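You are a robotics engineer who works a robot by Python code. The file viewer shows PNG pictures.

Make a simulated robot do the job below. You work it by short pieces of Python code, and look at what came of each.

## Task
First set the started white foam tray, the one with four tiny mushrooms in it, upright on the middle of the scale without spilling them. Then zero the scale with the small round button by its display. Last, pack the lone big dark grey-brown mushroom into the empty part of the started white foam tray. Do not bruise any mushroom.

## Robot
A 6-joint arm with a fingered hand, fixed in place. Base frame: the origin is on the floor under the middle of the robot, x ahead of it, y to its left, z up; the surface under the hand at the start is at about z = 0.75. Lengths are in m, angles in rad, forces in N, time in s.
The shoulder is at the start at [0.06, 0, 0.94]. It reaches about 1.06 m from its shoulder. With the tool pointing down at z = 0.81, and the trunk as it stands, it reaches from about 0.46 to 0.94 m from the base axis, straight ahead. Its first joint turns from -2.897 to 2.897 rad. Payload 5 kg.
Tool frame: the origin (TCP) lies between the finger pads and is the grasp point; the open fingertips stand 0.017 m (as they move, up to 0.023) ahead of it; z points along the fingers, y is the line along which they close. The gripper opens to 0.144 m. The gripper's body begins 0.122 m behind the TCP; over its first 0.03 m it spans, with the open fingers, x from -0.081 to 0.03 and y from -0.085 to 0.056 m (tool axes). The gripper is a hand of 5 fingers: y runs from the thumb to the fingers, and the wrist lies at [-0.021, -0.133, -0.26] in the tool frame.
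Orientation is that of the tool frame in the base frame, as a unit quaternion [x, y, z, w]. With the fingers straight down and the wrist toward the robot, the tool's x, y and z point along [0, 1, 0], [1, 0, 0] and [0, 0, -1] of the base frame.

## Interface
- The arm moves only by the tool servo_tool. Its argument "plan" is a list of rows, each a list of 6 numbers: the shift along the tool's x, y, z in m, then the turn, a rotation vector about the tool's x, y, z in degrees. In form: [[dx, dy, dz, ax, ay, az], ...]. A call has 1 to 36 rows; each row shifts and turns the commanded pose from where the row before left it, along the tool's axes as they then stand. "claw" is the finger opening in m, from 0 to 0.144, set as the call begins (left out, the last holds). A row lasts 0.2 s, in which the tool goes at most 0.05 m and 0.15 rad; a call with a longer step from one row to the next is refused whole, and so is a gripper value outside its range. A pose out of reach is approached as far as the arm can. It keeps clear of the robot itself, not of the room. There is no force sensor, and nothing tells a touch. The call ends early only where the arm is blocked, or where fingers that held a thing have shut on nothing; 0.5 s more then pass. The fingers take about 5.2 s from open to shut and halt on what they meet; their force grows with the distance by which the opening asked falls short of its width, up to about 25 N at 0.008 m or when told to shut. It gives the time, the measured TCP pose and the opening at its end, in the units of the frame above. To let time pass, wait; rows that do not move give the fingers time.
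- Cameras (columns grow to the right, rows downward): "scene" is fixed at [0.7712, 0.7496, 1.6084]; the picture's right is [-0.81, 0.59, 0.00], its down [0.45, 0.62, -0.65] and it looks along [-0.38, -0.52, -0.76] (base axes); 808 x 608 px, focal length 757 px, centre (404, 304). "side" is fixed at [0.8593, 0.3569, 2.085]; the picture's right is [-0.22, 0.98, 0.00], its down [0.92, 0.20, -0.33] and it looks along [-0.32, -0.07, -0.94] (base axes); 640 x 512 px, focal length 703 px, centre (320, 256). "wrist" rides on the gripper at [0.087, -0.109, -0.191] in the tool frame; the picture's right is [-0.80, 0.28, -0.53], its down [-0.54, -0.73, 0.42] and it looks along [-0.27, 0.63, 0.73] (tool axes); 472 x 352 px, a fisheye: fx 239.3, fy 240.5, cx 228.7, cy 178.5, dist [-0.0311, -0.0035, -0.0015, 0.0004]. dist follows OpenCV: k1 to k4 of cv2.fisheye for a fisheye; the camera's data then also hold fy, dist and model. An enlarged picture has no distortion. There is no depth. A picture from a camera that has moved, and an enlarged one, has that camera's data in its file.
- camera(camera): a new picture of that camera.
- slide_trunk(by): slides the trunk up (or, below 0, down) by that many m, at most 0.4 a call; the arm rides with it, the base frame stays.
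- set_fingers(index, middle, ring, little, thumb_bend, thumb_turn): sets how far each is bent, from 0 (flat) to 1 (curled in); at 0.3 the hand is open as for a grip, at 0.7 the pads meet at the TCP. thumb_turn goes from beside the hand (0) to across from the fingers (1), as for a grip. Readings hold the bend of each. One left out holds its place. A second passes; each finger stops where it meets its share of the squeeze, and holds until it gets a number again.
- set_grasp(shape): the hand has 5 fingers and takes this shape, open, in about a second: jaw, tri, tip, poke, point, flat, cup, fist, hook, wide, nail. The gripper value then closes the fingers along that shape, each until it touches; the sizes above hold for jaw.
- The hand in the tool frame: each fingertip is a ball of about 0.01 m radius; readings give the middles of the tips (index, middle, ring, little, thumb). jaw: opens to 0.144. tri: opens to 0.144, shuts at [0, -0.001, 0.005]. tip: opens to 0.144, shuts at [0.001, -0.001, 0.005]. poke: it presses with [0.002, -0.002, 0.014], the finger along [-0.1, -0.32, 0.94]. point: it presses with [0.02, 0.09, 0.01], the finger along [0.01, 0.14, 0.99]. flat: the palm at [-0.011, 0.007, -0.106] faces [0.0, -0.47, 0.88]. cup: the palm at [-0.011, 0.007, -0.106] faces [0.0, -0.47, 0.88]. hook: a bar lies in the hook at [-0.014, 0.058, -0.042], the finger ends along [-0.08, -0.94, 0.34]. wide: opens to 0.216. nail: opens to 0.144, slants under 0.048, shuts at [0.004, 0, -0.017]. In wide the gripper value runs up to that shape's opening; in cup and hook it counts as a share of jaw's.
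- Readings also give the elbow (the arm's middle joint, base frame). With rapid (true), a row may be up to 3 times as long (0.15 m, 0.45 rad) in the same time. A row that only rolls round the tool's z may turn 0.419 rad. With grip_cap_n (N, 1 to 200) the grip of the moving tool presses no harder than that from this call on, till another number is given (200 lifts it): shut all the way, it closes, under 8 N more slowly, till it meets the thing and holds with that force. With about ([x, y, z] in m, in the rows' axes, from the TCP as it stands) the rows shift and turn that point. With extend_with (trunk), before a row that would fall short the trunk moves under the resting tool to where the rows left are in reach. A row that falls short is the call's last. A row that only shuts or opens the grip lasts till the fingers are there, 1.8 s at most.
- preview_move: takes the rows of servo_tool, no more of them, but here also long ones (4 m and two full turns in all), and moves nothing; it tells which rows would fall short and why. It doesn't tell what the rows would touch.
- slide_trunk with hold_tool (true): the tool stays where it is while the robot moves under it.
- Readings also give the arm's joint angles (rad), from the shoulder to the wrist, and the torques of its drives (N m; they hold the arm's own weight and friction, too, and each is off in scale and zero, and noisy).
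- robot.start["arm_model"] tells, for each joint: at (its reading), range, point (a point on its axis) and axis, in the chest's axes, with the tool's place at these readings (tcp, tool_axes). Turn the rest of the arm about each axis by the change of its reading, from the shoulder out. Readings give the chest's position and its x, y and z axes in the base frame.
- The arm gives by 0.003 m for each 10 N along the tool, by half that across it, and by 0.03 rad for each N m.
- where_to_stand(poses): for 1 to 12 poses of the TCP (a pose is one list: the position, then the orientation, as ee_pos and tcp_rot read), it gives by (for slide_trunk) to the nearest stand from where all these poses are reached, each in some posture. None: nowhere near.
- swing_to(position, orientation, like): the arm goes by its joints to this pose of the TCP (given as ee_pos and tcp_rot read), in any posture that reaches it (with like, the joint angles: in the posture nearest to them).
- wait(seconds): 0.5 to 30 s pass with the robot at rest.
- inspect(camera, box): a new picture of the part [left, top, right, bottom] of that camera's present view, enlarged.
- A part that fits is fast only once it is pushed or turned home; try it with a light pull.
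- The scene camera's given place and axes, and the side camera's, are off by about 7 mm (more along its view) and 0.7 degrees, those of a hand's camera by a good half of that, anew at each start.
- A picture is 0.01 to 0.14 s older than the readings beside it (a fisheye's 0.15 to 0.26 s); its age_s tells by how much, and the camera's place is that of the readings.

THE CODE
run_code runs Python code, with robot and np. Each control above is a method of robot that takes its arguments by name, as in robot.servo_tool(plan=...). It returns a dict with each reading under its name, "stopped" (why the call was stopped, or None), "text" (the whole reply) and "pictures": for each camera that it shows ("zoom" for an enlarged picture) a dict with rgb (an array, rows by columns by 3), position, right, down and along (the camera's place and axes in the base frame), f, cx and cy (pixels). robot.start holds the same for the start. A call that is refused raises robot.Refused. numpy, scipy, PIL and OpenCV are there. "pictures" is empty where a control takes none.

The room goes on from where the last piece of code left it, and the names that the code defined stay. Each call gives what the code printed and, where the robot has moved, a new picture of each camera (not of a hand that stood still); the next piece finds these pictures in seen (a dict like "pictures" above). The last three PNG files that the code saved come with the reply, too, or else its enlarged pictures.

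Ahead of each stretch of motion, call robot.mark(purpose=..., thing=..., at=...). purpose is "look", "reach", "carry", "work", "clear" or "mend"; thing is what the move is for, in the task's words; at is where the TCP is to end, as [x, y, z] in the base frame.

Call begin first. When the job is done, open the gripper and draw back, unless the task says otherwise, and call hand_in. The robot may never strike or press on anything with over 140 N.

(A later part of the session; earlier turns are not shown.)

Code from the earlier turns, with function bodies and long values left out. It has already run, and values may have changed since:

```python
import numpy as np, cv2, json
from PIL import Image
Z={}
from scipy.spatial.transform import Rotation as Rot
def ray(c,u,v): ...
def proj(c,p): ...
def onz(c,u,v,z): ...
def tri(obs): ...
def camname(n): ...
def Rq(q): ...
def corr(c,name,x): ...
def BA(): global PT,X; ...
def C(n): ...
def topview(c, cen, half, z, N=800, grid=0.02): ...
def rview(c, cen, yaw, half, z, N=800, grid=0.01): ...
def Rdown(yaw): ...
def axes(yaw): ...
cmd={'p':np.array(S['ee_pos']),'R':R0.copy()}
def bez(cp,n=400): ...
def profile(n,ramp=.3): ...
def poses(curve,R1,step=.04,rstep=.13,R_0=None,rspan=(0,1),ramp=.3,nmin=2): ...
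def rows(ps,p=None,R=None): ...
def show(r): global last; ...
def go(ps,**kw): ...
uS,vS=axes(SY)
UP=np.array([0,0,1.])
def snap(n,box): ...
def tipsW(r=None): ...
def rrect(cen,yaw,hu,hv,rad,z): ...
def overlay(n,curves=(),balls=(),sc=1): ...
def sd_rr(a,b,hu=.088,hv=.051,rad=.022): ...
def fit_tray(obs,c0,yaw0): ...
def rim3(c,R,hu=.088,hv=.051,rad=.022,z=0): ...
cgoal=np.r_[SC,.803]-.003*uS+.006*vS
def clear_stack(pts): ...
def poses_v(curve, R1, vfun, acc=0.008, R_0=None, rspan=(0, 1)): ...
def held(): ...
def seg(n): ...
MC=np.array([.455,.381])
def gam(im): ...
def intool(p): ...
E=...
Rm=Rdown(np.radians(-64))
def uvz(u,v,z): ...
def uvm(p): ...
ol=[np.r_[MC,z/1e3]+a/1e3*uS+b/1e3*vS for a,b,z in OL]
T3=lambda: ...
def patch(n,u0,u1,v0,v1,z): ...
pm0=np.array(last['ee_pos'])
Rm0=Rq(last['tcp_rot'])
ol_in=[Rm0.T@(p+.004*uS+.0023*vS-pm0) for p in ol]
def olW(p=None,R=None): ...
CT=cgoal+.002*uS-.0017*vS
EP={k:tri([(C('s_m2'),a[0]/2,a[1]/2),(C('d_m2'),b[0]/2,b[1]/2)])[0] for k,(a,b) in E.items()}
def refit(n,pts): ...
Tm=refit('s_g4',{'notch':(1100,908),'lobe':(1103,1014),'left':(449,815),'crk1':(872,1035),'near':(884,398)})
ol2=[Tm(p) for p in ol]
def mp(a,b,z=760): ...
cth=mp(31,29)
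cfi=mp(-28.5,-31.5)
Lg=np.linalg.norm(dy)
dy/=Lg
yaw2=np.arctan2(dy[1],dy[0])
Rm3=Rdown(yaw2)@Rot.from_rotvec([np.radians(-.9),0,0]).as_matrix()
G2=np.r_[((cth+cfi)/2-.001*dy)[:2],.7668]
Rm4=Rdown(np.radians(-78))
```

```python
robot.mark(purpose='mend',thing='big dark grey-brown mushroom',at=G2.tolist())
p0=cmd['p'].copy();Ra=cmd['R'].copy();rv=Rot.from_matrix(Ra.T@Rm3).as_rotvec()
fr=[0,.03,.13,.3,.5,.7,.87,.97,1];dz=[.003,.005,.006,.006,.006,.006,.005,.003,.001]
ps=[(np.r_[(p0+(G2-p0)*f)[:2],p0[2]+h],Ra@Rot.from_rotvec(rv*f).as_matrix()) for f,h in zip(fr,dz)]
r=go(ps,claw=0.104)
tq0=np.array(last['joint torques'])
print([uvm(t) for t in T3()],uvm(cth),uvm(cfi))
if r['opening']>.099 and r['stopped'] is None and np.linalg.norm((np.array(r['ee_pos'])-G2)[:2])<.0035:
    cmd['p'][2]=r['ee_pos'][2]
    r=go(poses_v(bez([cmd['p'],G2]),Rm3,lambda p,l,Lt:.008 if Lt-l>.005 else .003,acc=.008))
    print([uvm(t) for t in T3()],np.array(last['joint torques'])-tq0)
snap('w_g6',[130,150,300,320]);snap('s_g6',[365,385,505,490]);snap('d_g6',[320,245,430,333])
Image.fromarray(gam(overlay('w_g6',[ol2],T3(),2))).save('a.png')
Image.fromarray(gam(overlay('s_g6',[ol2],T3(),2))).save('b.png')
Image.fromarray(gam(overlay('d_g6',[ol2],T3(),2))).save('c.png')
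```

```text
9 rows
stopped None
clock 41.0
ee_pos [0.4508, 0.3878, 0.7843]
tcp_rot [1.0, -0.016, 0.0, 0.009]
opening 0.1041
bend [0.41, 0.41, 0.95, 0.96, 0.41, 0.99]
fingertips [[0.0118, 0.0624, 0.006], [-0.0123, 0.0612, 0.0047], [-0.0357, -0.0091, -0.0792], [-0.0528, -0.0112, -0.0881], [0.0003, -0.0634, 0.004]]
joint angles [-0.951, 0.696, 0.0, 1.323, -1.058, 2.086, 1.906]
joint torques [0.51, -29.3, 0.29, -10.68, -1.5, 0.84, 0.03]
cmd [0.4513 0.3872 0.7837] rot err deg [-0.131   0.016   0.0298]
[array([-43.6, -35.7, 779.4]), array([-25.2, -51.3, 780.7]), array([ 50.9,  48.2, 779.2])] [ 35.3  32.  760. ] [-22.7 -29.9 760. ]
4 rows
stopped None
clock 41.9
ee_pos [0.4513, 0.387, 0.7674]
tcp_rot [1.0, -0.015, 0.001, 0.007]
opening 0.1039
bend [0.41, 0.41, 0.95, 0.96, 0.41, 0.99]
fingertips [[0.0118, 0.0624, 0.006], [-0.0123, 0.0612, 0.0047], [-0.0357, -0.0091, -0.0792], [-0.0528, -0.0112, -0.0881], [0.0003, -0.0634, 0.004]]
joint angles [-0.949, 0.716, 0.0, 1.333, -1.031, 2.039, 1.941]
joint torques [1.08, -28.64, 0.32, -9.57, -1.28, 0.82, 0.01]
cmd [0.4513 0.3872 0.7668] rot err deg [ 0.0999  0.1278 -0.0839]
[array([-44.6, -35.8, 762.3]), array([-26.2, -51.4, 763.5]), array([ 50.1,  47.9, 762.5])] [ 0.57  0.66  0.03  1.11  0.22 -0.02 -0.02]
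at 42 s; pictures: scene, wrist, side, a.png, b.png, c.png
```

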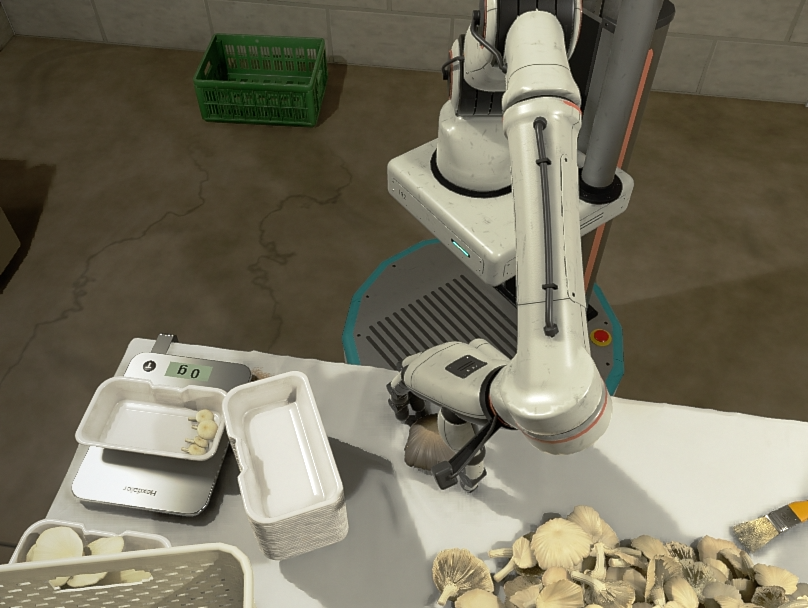

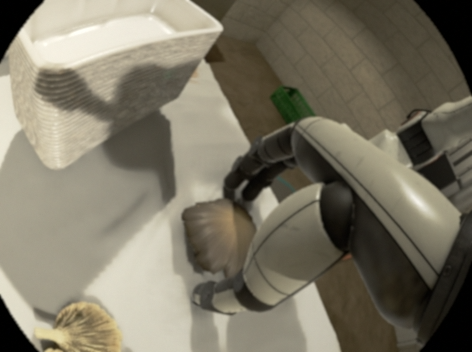

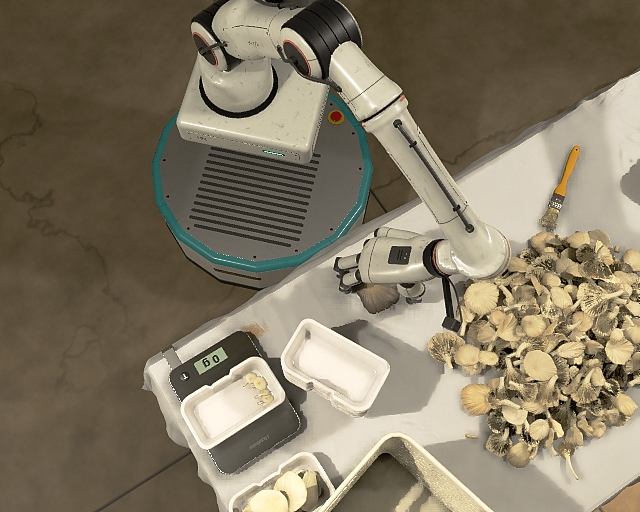

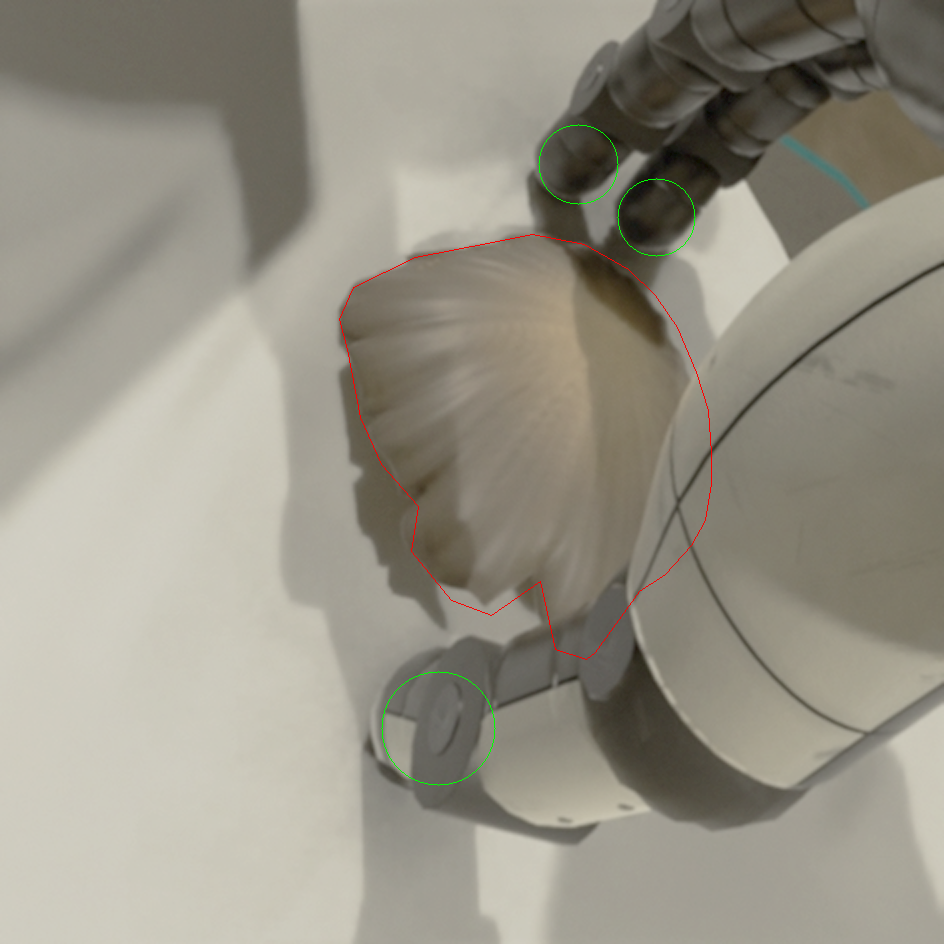

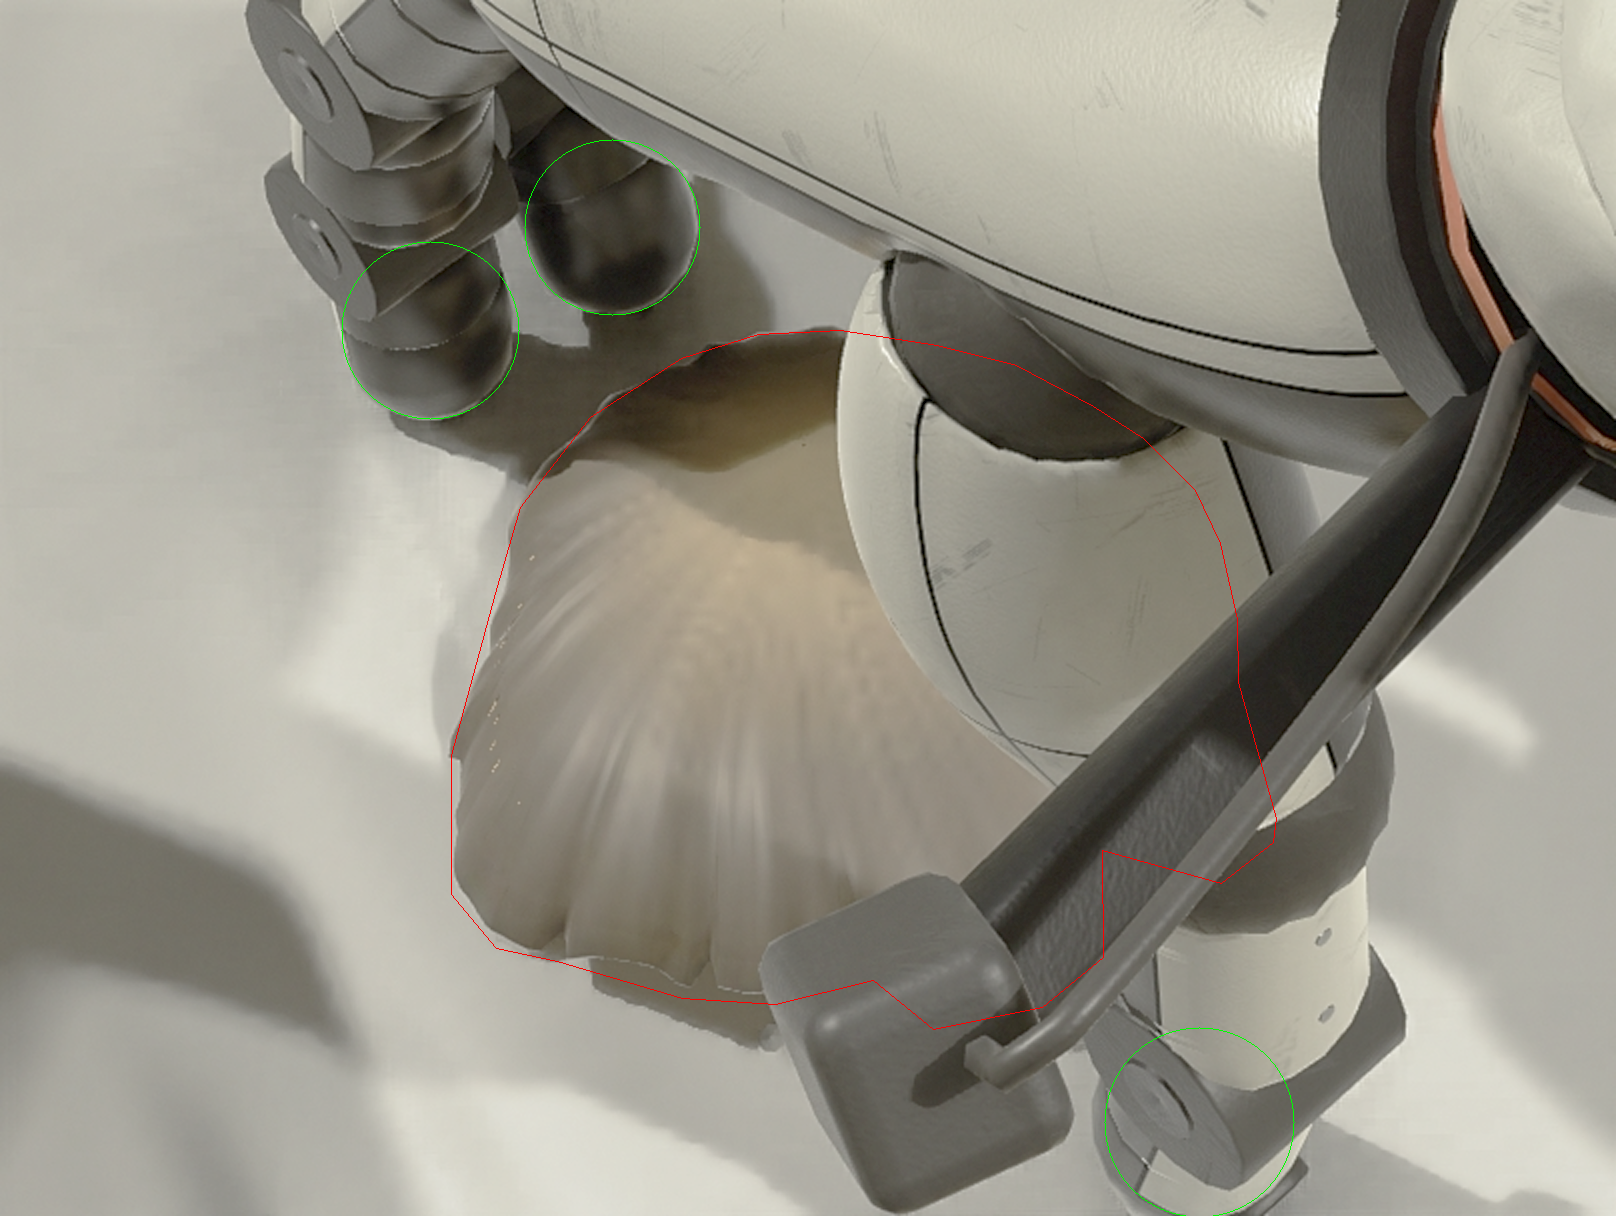

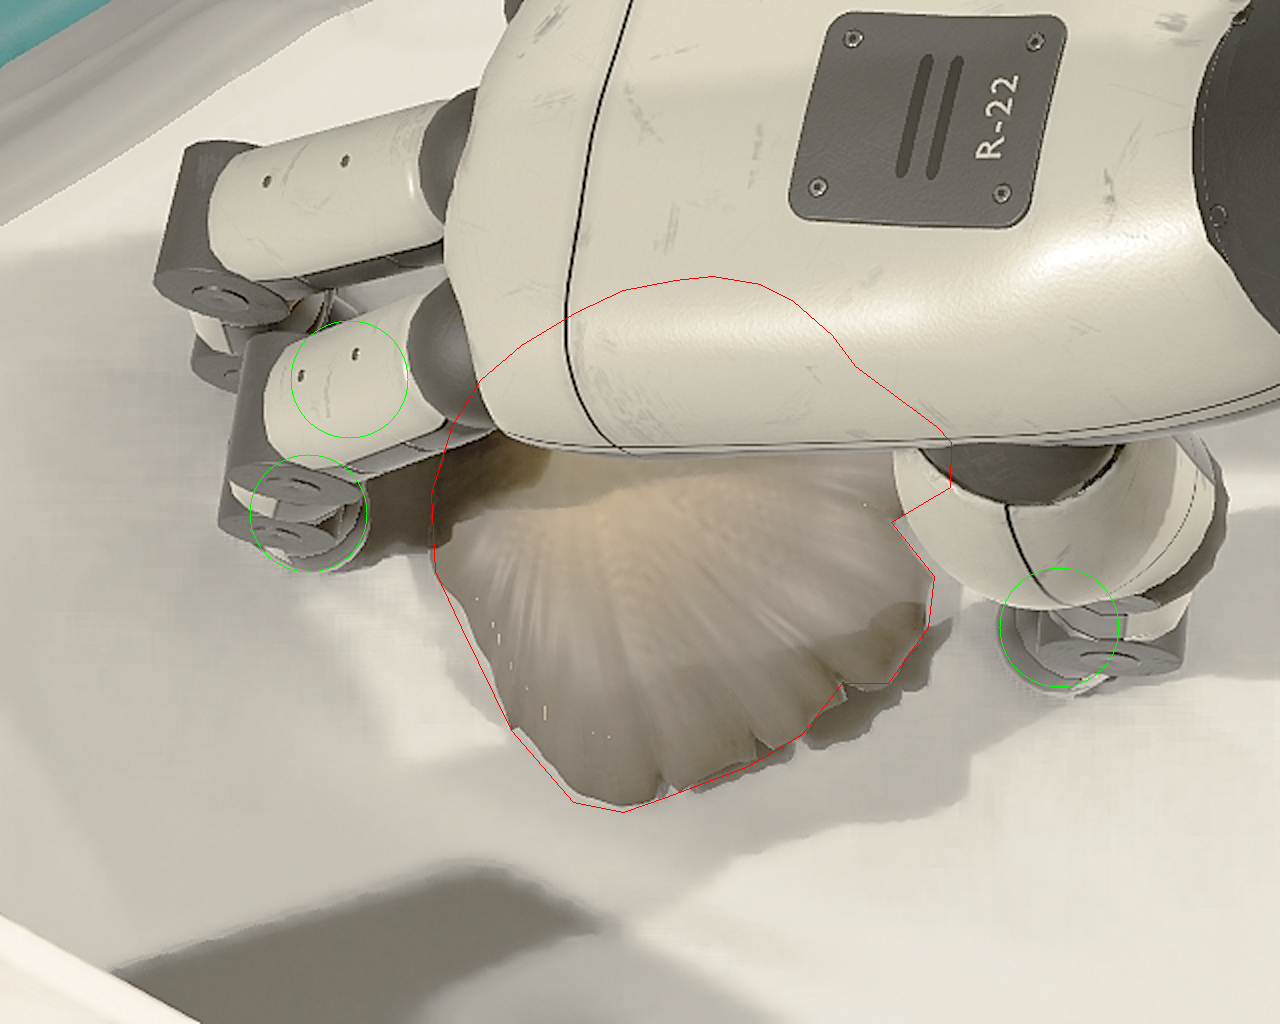

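```python
r=go([(cmd['p'],cmd['R'])],claw=0.0,grip_cap_n=3)
print([uvm(t) for t in T3()],np.array(last['joint torques'])-tq0)
snap('w_g7',[130,150,300,320]);snap('s_g7',[365,385,505,490]);snap('d_g7',[320,245,430,333])
Image.fromarray(gam(overlay('w_g7',[ol2],T3(),2))).save('a.png')
Image.fromarray(gam(overlay('s_g7',[ol2],T3(),2))).save('b.png')
Image.fromarray(gam(overlay('d_g7',[ol2],T3(),2))).save('c.png')
```

```text
1 rows
stopped None
clock 43.8
ee_pos [0.4513, 0.3872, 0.7676]
tcp_rot [1.0, -0.015, 0.001, 0.006]
opening 0.0773
bend [0.5, 0.5, 0.98, 0.99, 0.48, 1.0]
fingertips [[0.0125, 0.0462, 0.0052], [-0.0122, 0.0458, 0.0056], [-0.0349, -0.0093, -0.0852], [-0.052, -0.0098, -0.0935], [-0.0004, -0.0538, 0.004]]
joint angles [-0.949, 0.714, 0.0, 1.335, -1.03, 2.035, 1.943]
joint torques [1.17, -28.59, 0.21, -9.06, -1.25, 0.84, 0.04]
cmd [0.4513 0.3872 0.7668] rot err deg [ 0.2144  0.126  -0.0839]
[array([-33.8, -23.3, 763. ]), array([-15.6, -40. , 762.5]), array([ 44.1,  40.6, 763. ])] [ 0.66  0.71 -0.08  1.62  0.25  0.    0.01]
at 44 s; pictures: scene, wrist, side, a.png, b.png, c.png
```

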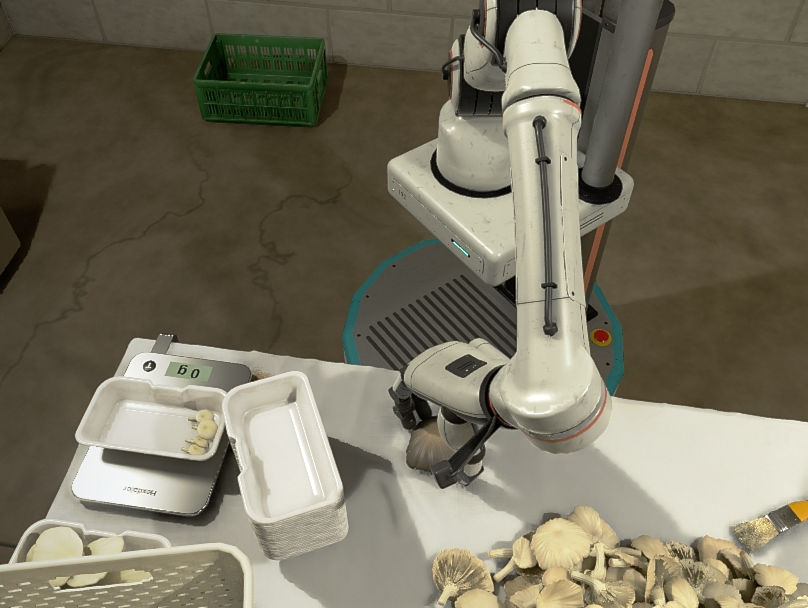

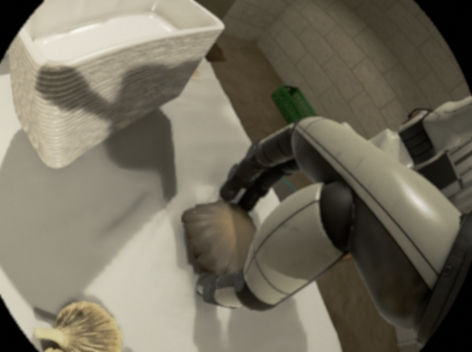

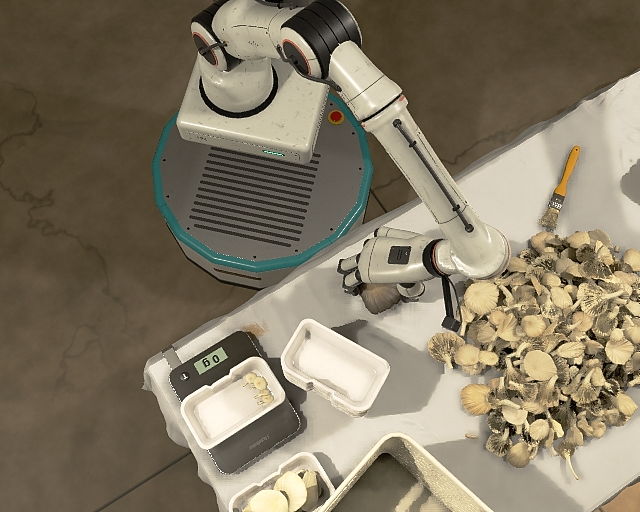

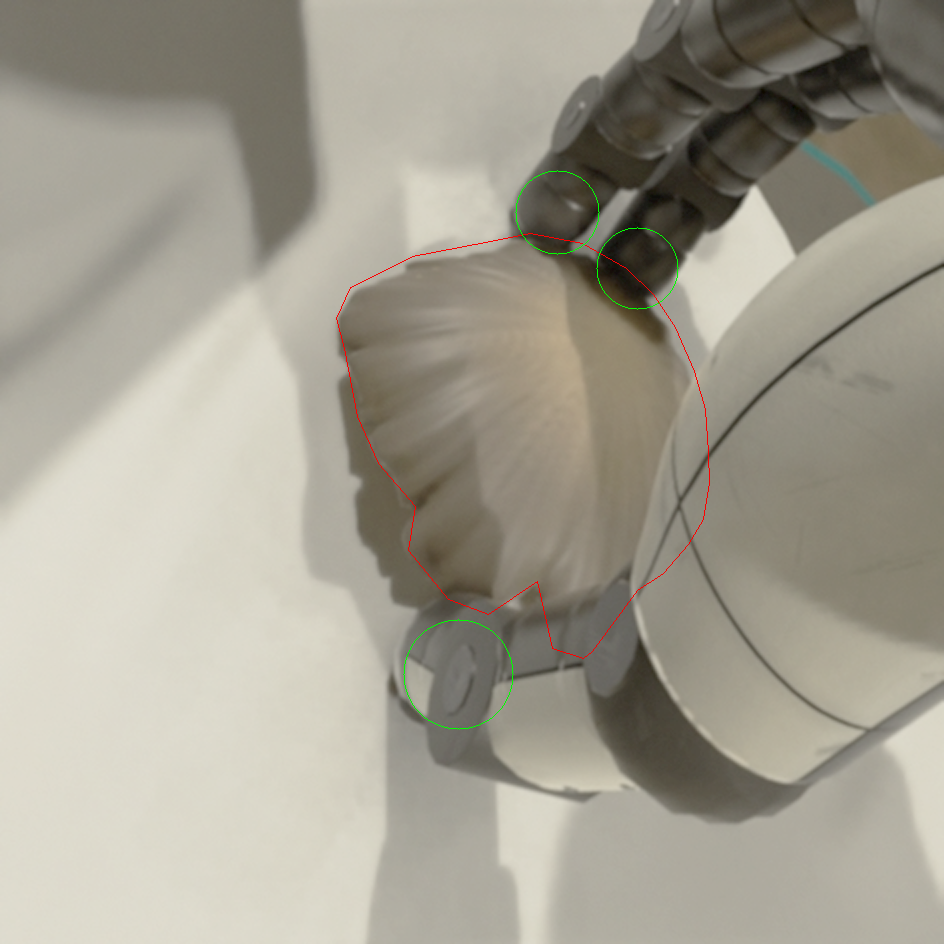

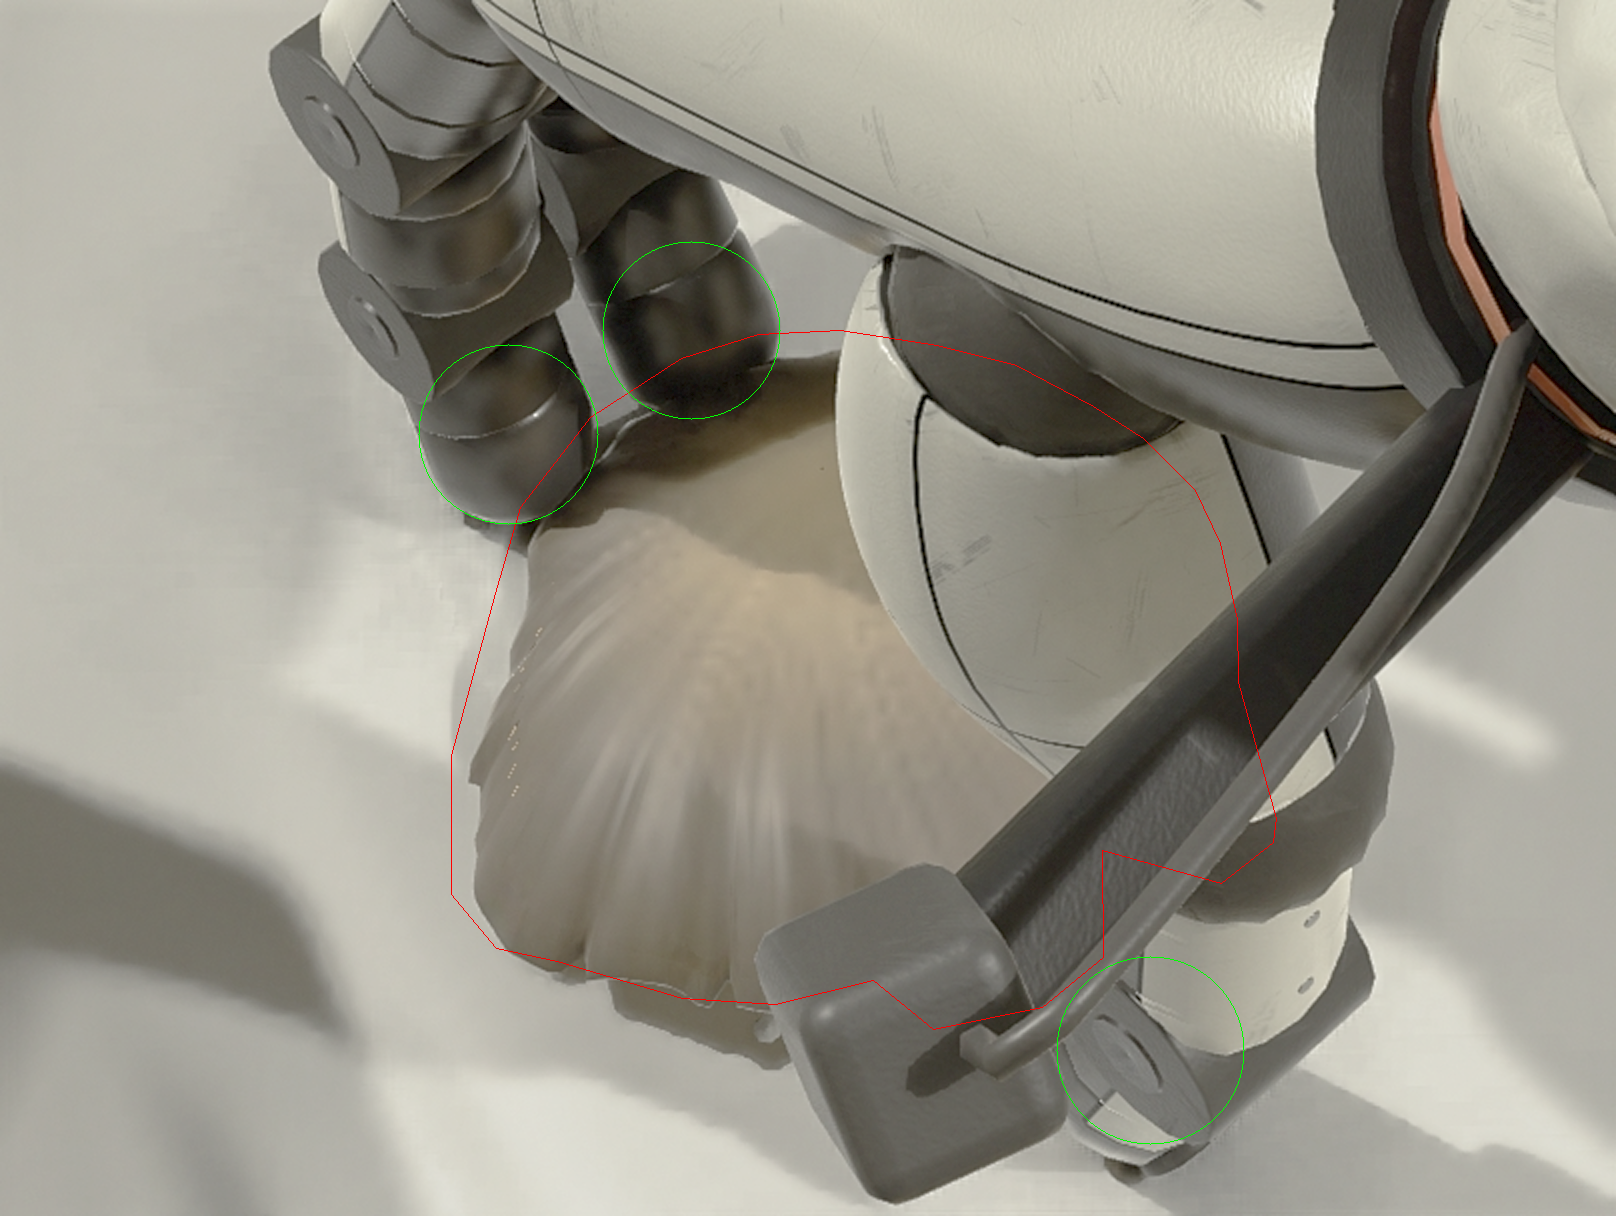

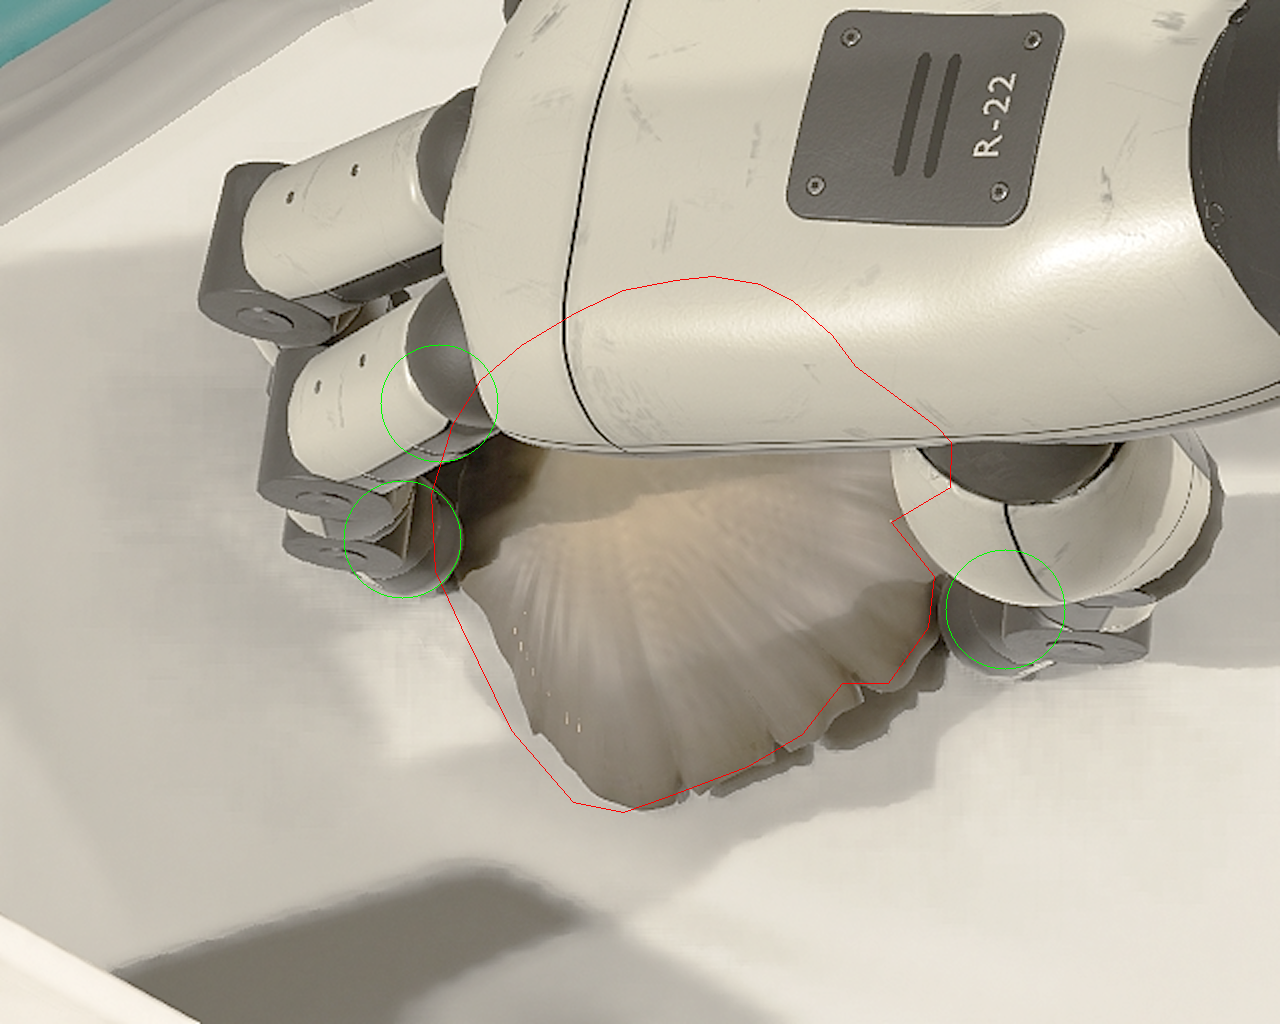

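```python
pm0=np.array(last['ee_pos']);Rm0=Rq(last['tcp_rot'])
sh=onz(C('s_g7'),822/2,468/2,.7694)-onz(C('s_g6'),803/2,445/2,.7694);print(sh)
ol_in=[Rm0.T@(p+sh-pm0) for p in ol2]
robot.mark(purpose='carry',thing='big dark grey-brown mushroom',at=(CT-.018*uS+.002*UP).tolist())
r=go(poses_v(bez([cmd['p'],cmd['p']+UP*.011]),Rm3,lambda p,l,Lt:.004,acc=.002))
print([uvm(t) for t in T3()])
snap('w_g8',[130,150,300,320]);snap('s_g8',[365,385,505,490]);snap('d_g8',[320,245,430,333])
Image.fromarray(gam(np.hstack([overlay('w_g7',[],[],2),overlay('w_g8',[olW()],[],2)]))).save('a.png')
Image.fromarray(gam(overlay('s_g8',[olW()],T3(),2))).save('b.png')
Image.fromarray(gam(overlay('d_g8',[olW()],T3(),2))).save('c.png')
```

```text
[ 0.0001  0.0035 -0.    ]
4 rows
stopped None
clock 44.9
ee_pos [0.4519, 0.3867, 0.7768]
tcp_rot [1.0, -0.015, 0.001, 0.007]
opening 0.0758
bend [0.51, 0.51, 0.98, 0.99, 0.48, 1.0]
fingertips [[0.0132, 0.0449, 0.0045], [-0.0125, 0.0442, 0.0043], [-0.0345, -0.0091, -0.0852], [-0.0516, -0.0103, -0.0936], [0.0, -0.0537, 0.0046]]
joint angles [-0.949, 0.705, 0.0, 1.326, -1.047, 2.066, 1.92]
joint torques [0.84, -29.26, 0.29, -10.65, -1.51, 0.91, 0.03]
cmd [0.4513 0.3872 0.7778] rot err deg [ 0.0999  0.1278 -0.0839]
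[array([-34.2, -21.8, 773. ]), array([-15. , -38.9, 773.1]), array([ 43. ,  40.9, 771.5])]
at 45 s; pictures: scene, wrist, side, a.png, b.png, c.png
```

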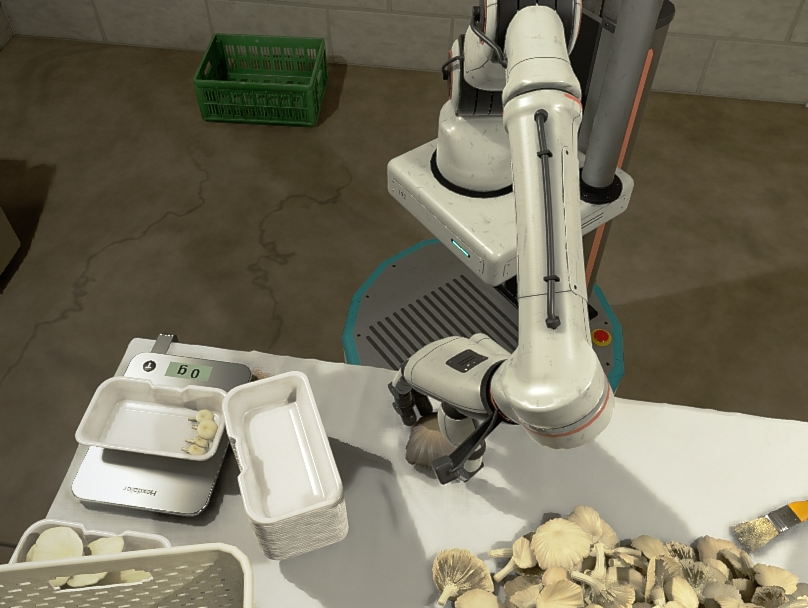

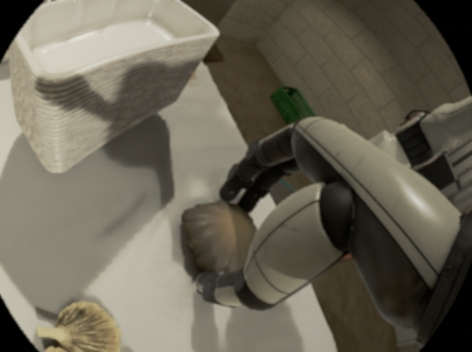

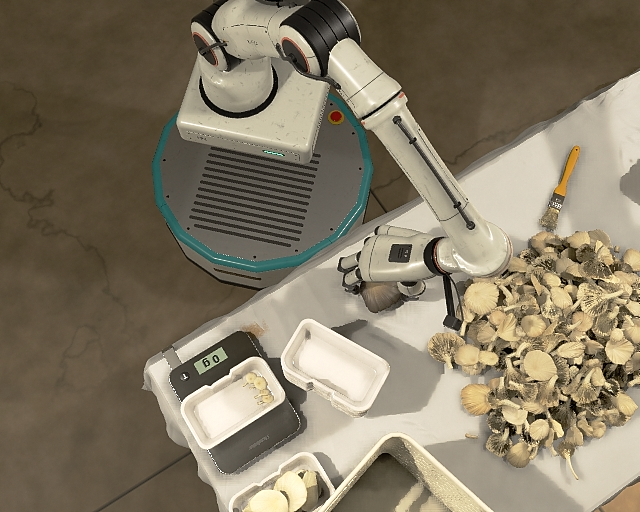

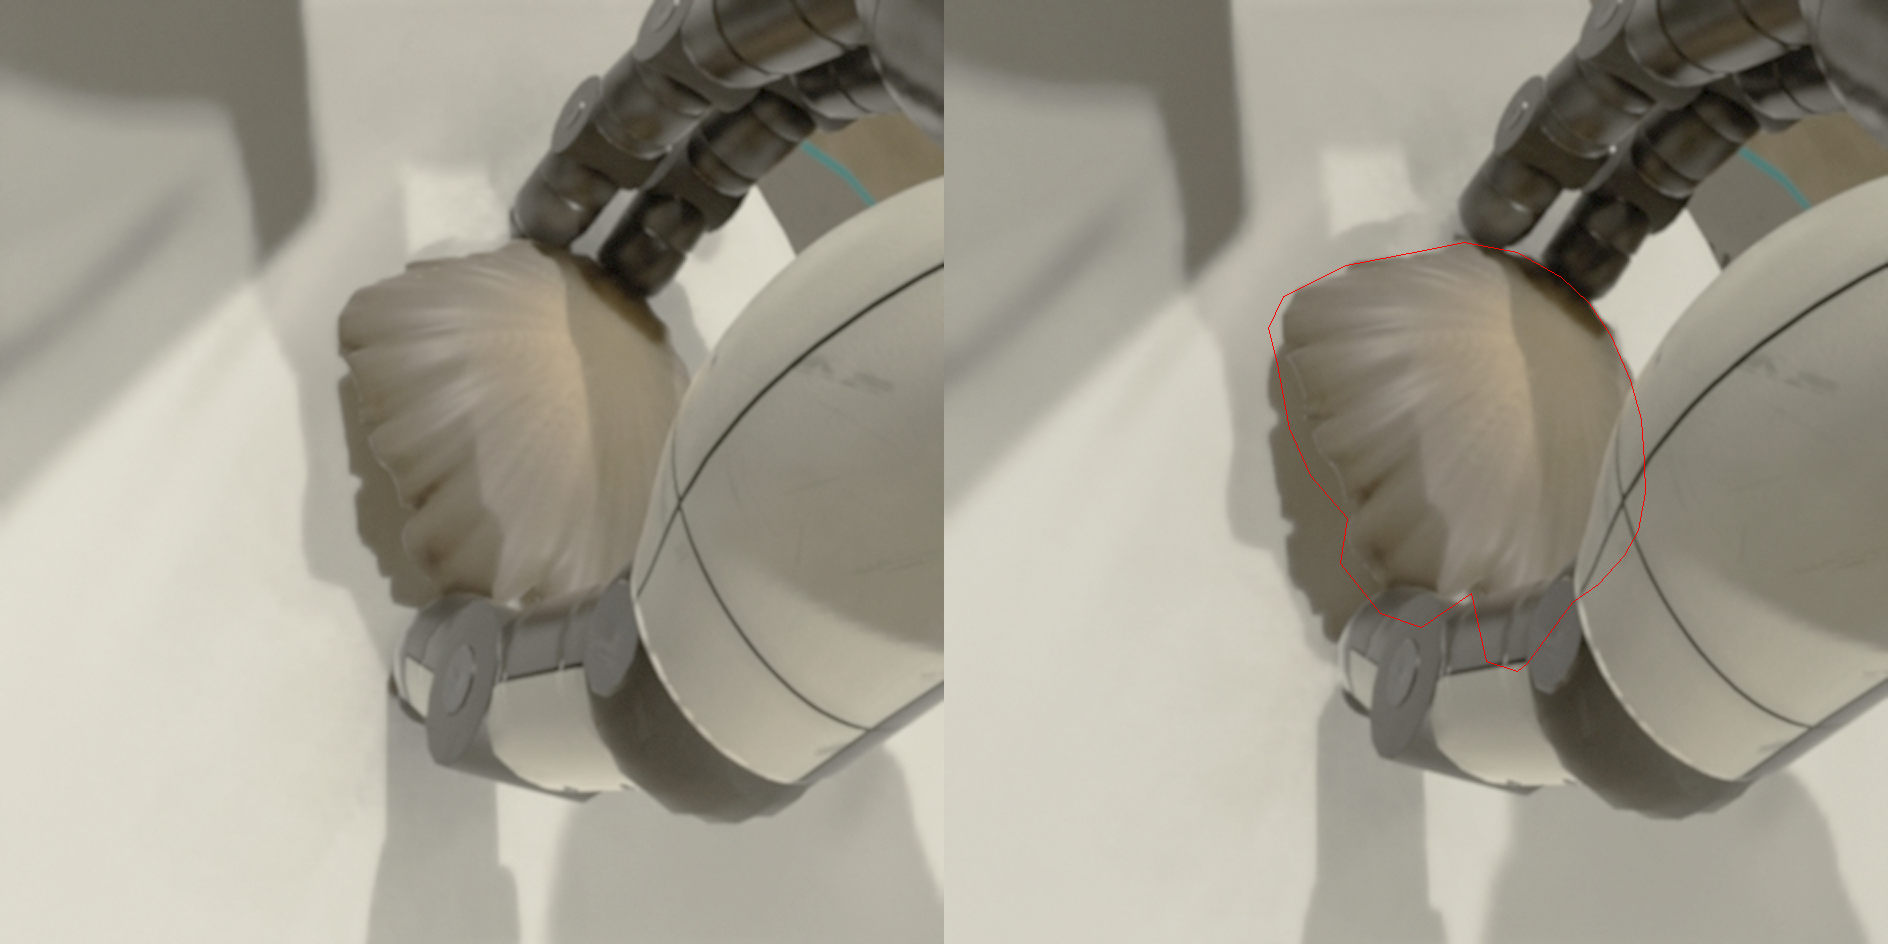

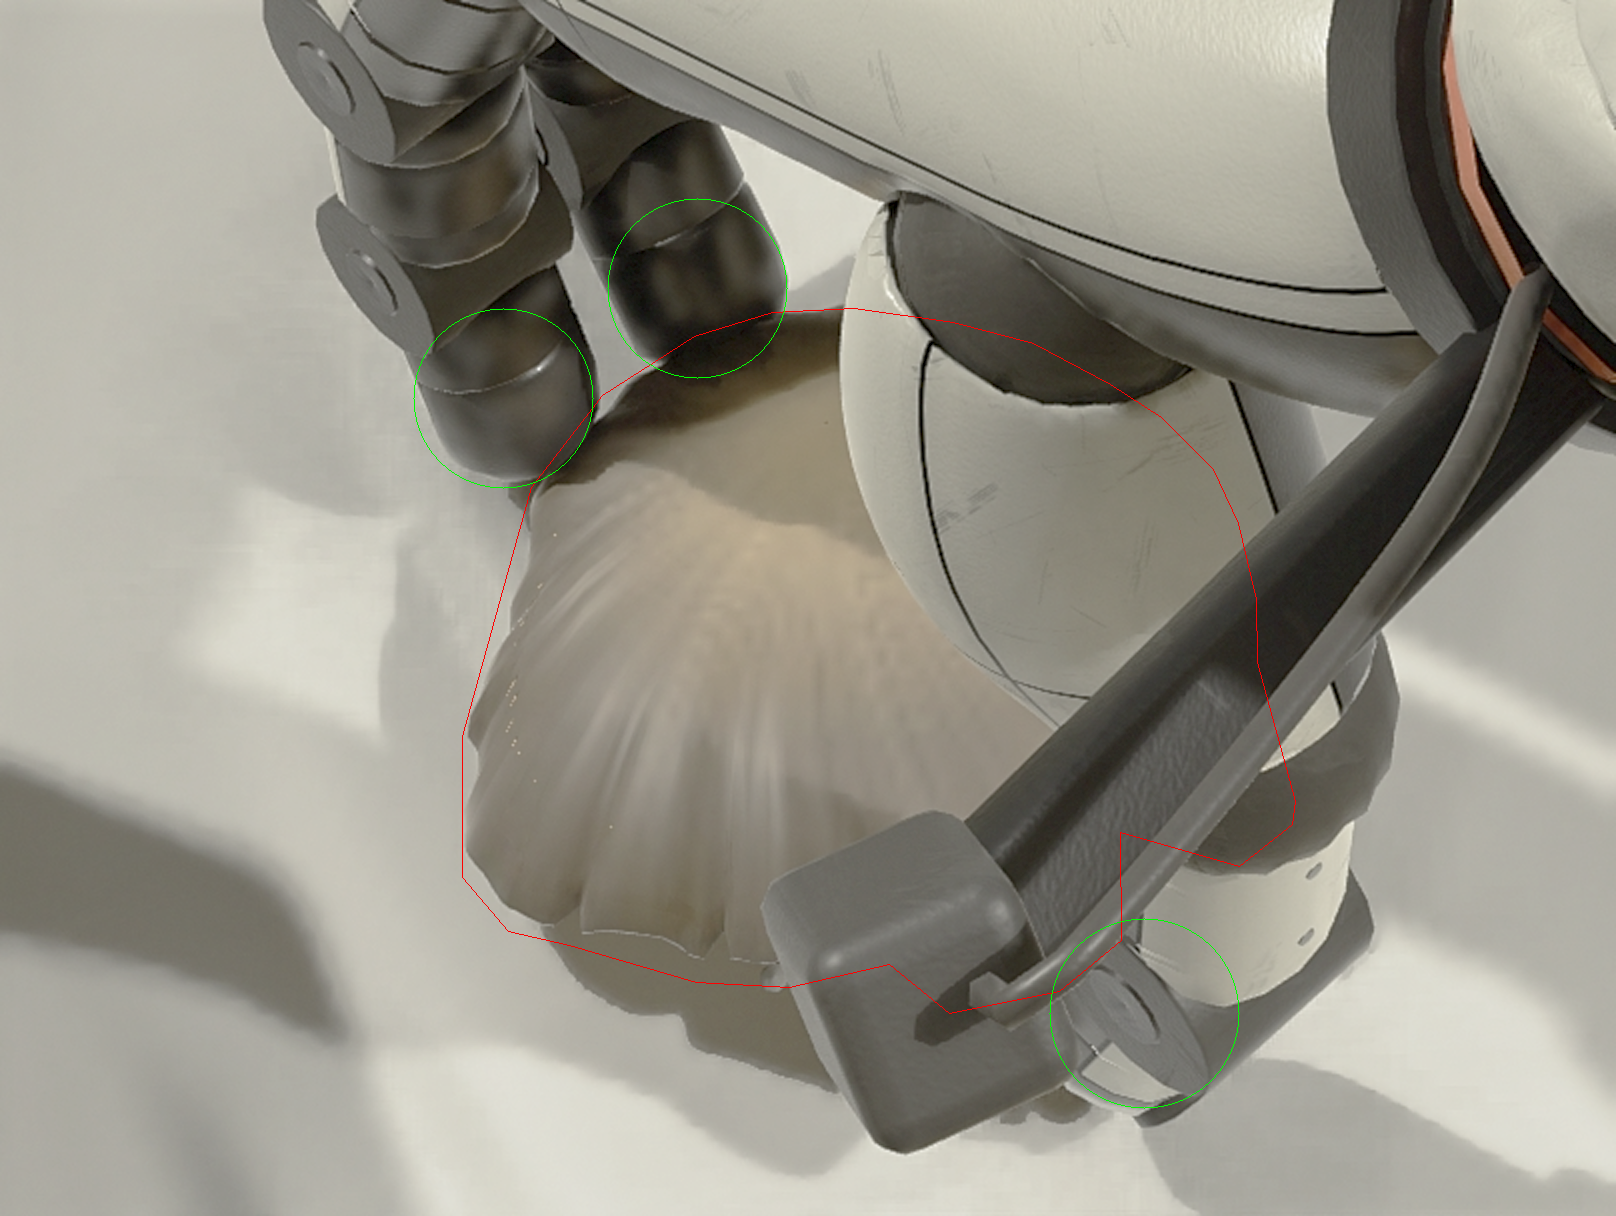

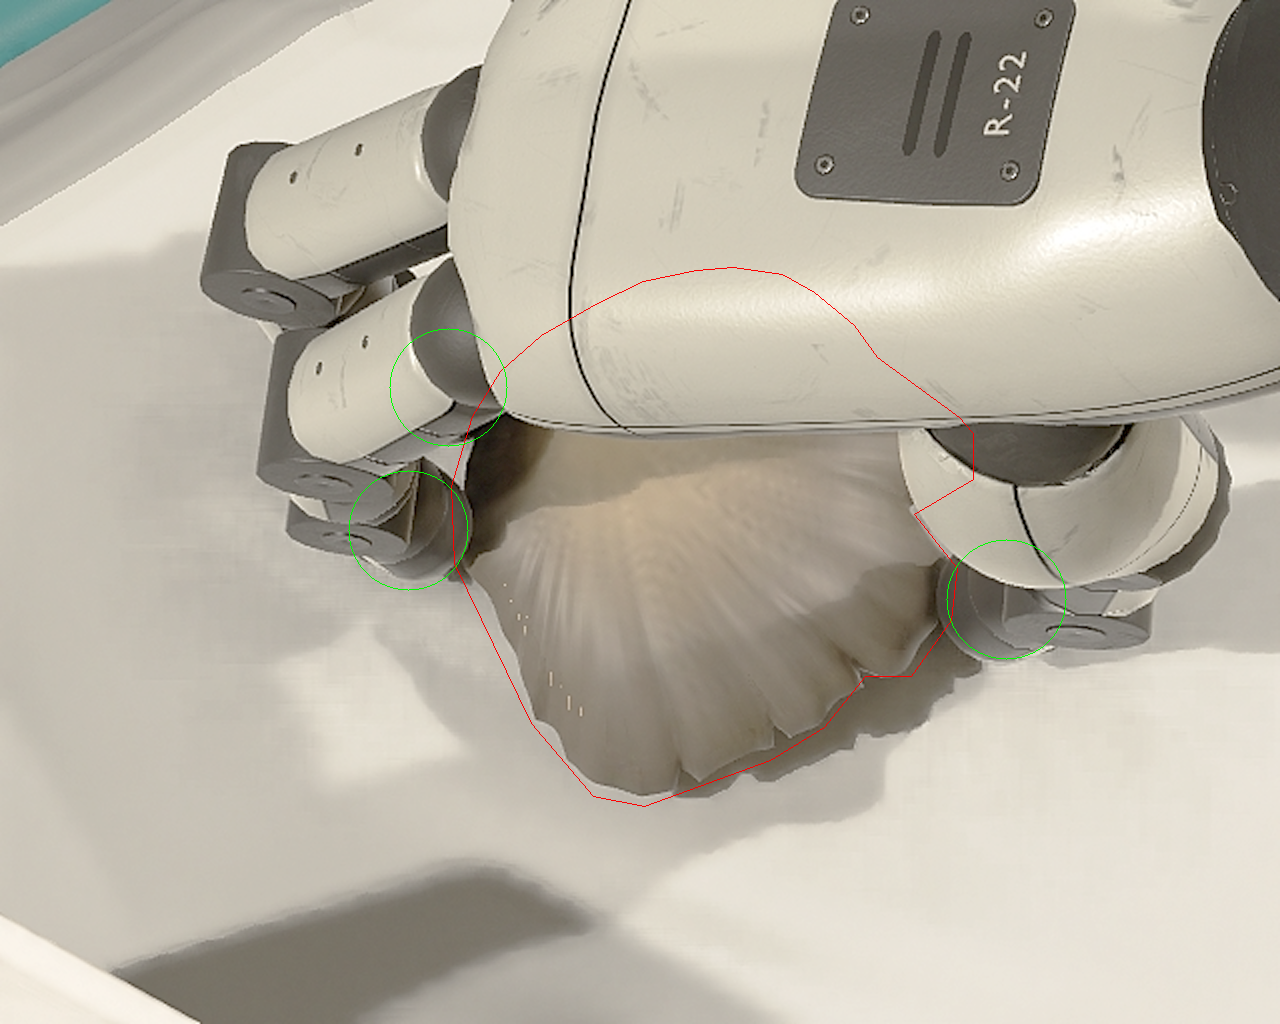

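```python
r=robot.wait(seconds=1.0);show(r)
snap('w_g9',[130,150,300,320])
a=cv2.cvtColor(Z['w_g8']['rgb'],cv2.COLOR_RGB2GRAY).astype('f4')[130:300,180:320];b=cv2.cvtColor(Z['w_g9']['rgb'],cv2.COLOR_RGB2GRAY).astype('f4')[130:300,180:320]
print('creep px',cv2.phaseCorrelate(a.copy(),b.copy(),cv2.createHanningWindow(a.shape[::-1],cv2.CV_32F)))
Image.fromarray(gam(np.hstack([overlay('w_g8',[],[],2),overlay('w_g9',[],[],2)]))).save('a.png')
```

```text
stopped None
clock 45.9
ee_pos [0.4519, 0.3866, 0.7766]
tcp_rot [1.0, -0.015, 0.001, 0.008]
opening 0.0755
bend [0.51, 0.51, 0.98, 0.99, 0.48, 1.0]
fingertips [[0.0132, 0.0449, 0.0045], [-0.0125, 0.0442, 0.0043], [-0.0345, -0.0091, -0.0852], [-0.0516, -0.0103, -0.0936], [0.0003, -0.0521, 0.0042]]
joint angles [-0.949, 0.705, 0.0, 1.326, -1.049, 2.066, 1.92]
joint torques [0.92, -29.85, 0.21, -10.34, -1.45, 0.83, 0.04]
cmd [0.4513 0.3872 0.7778] rot err deg [-0.0147  0.1296 -0.0839]
creep px ((-0.2854321240457267, -0.9881127831631744), 1.1044728038119682)
at 46 s; pictures: scene, wrist, side, a.png
```

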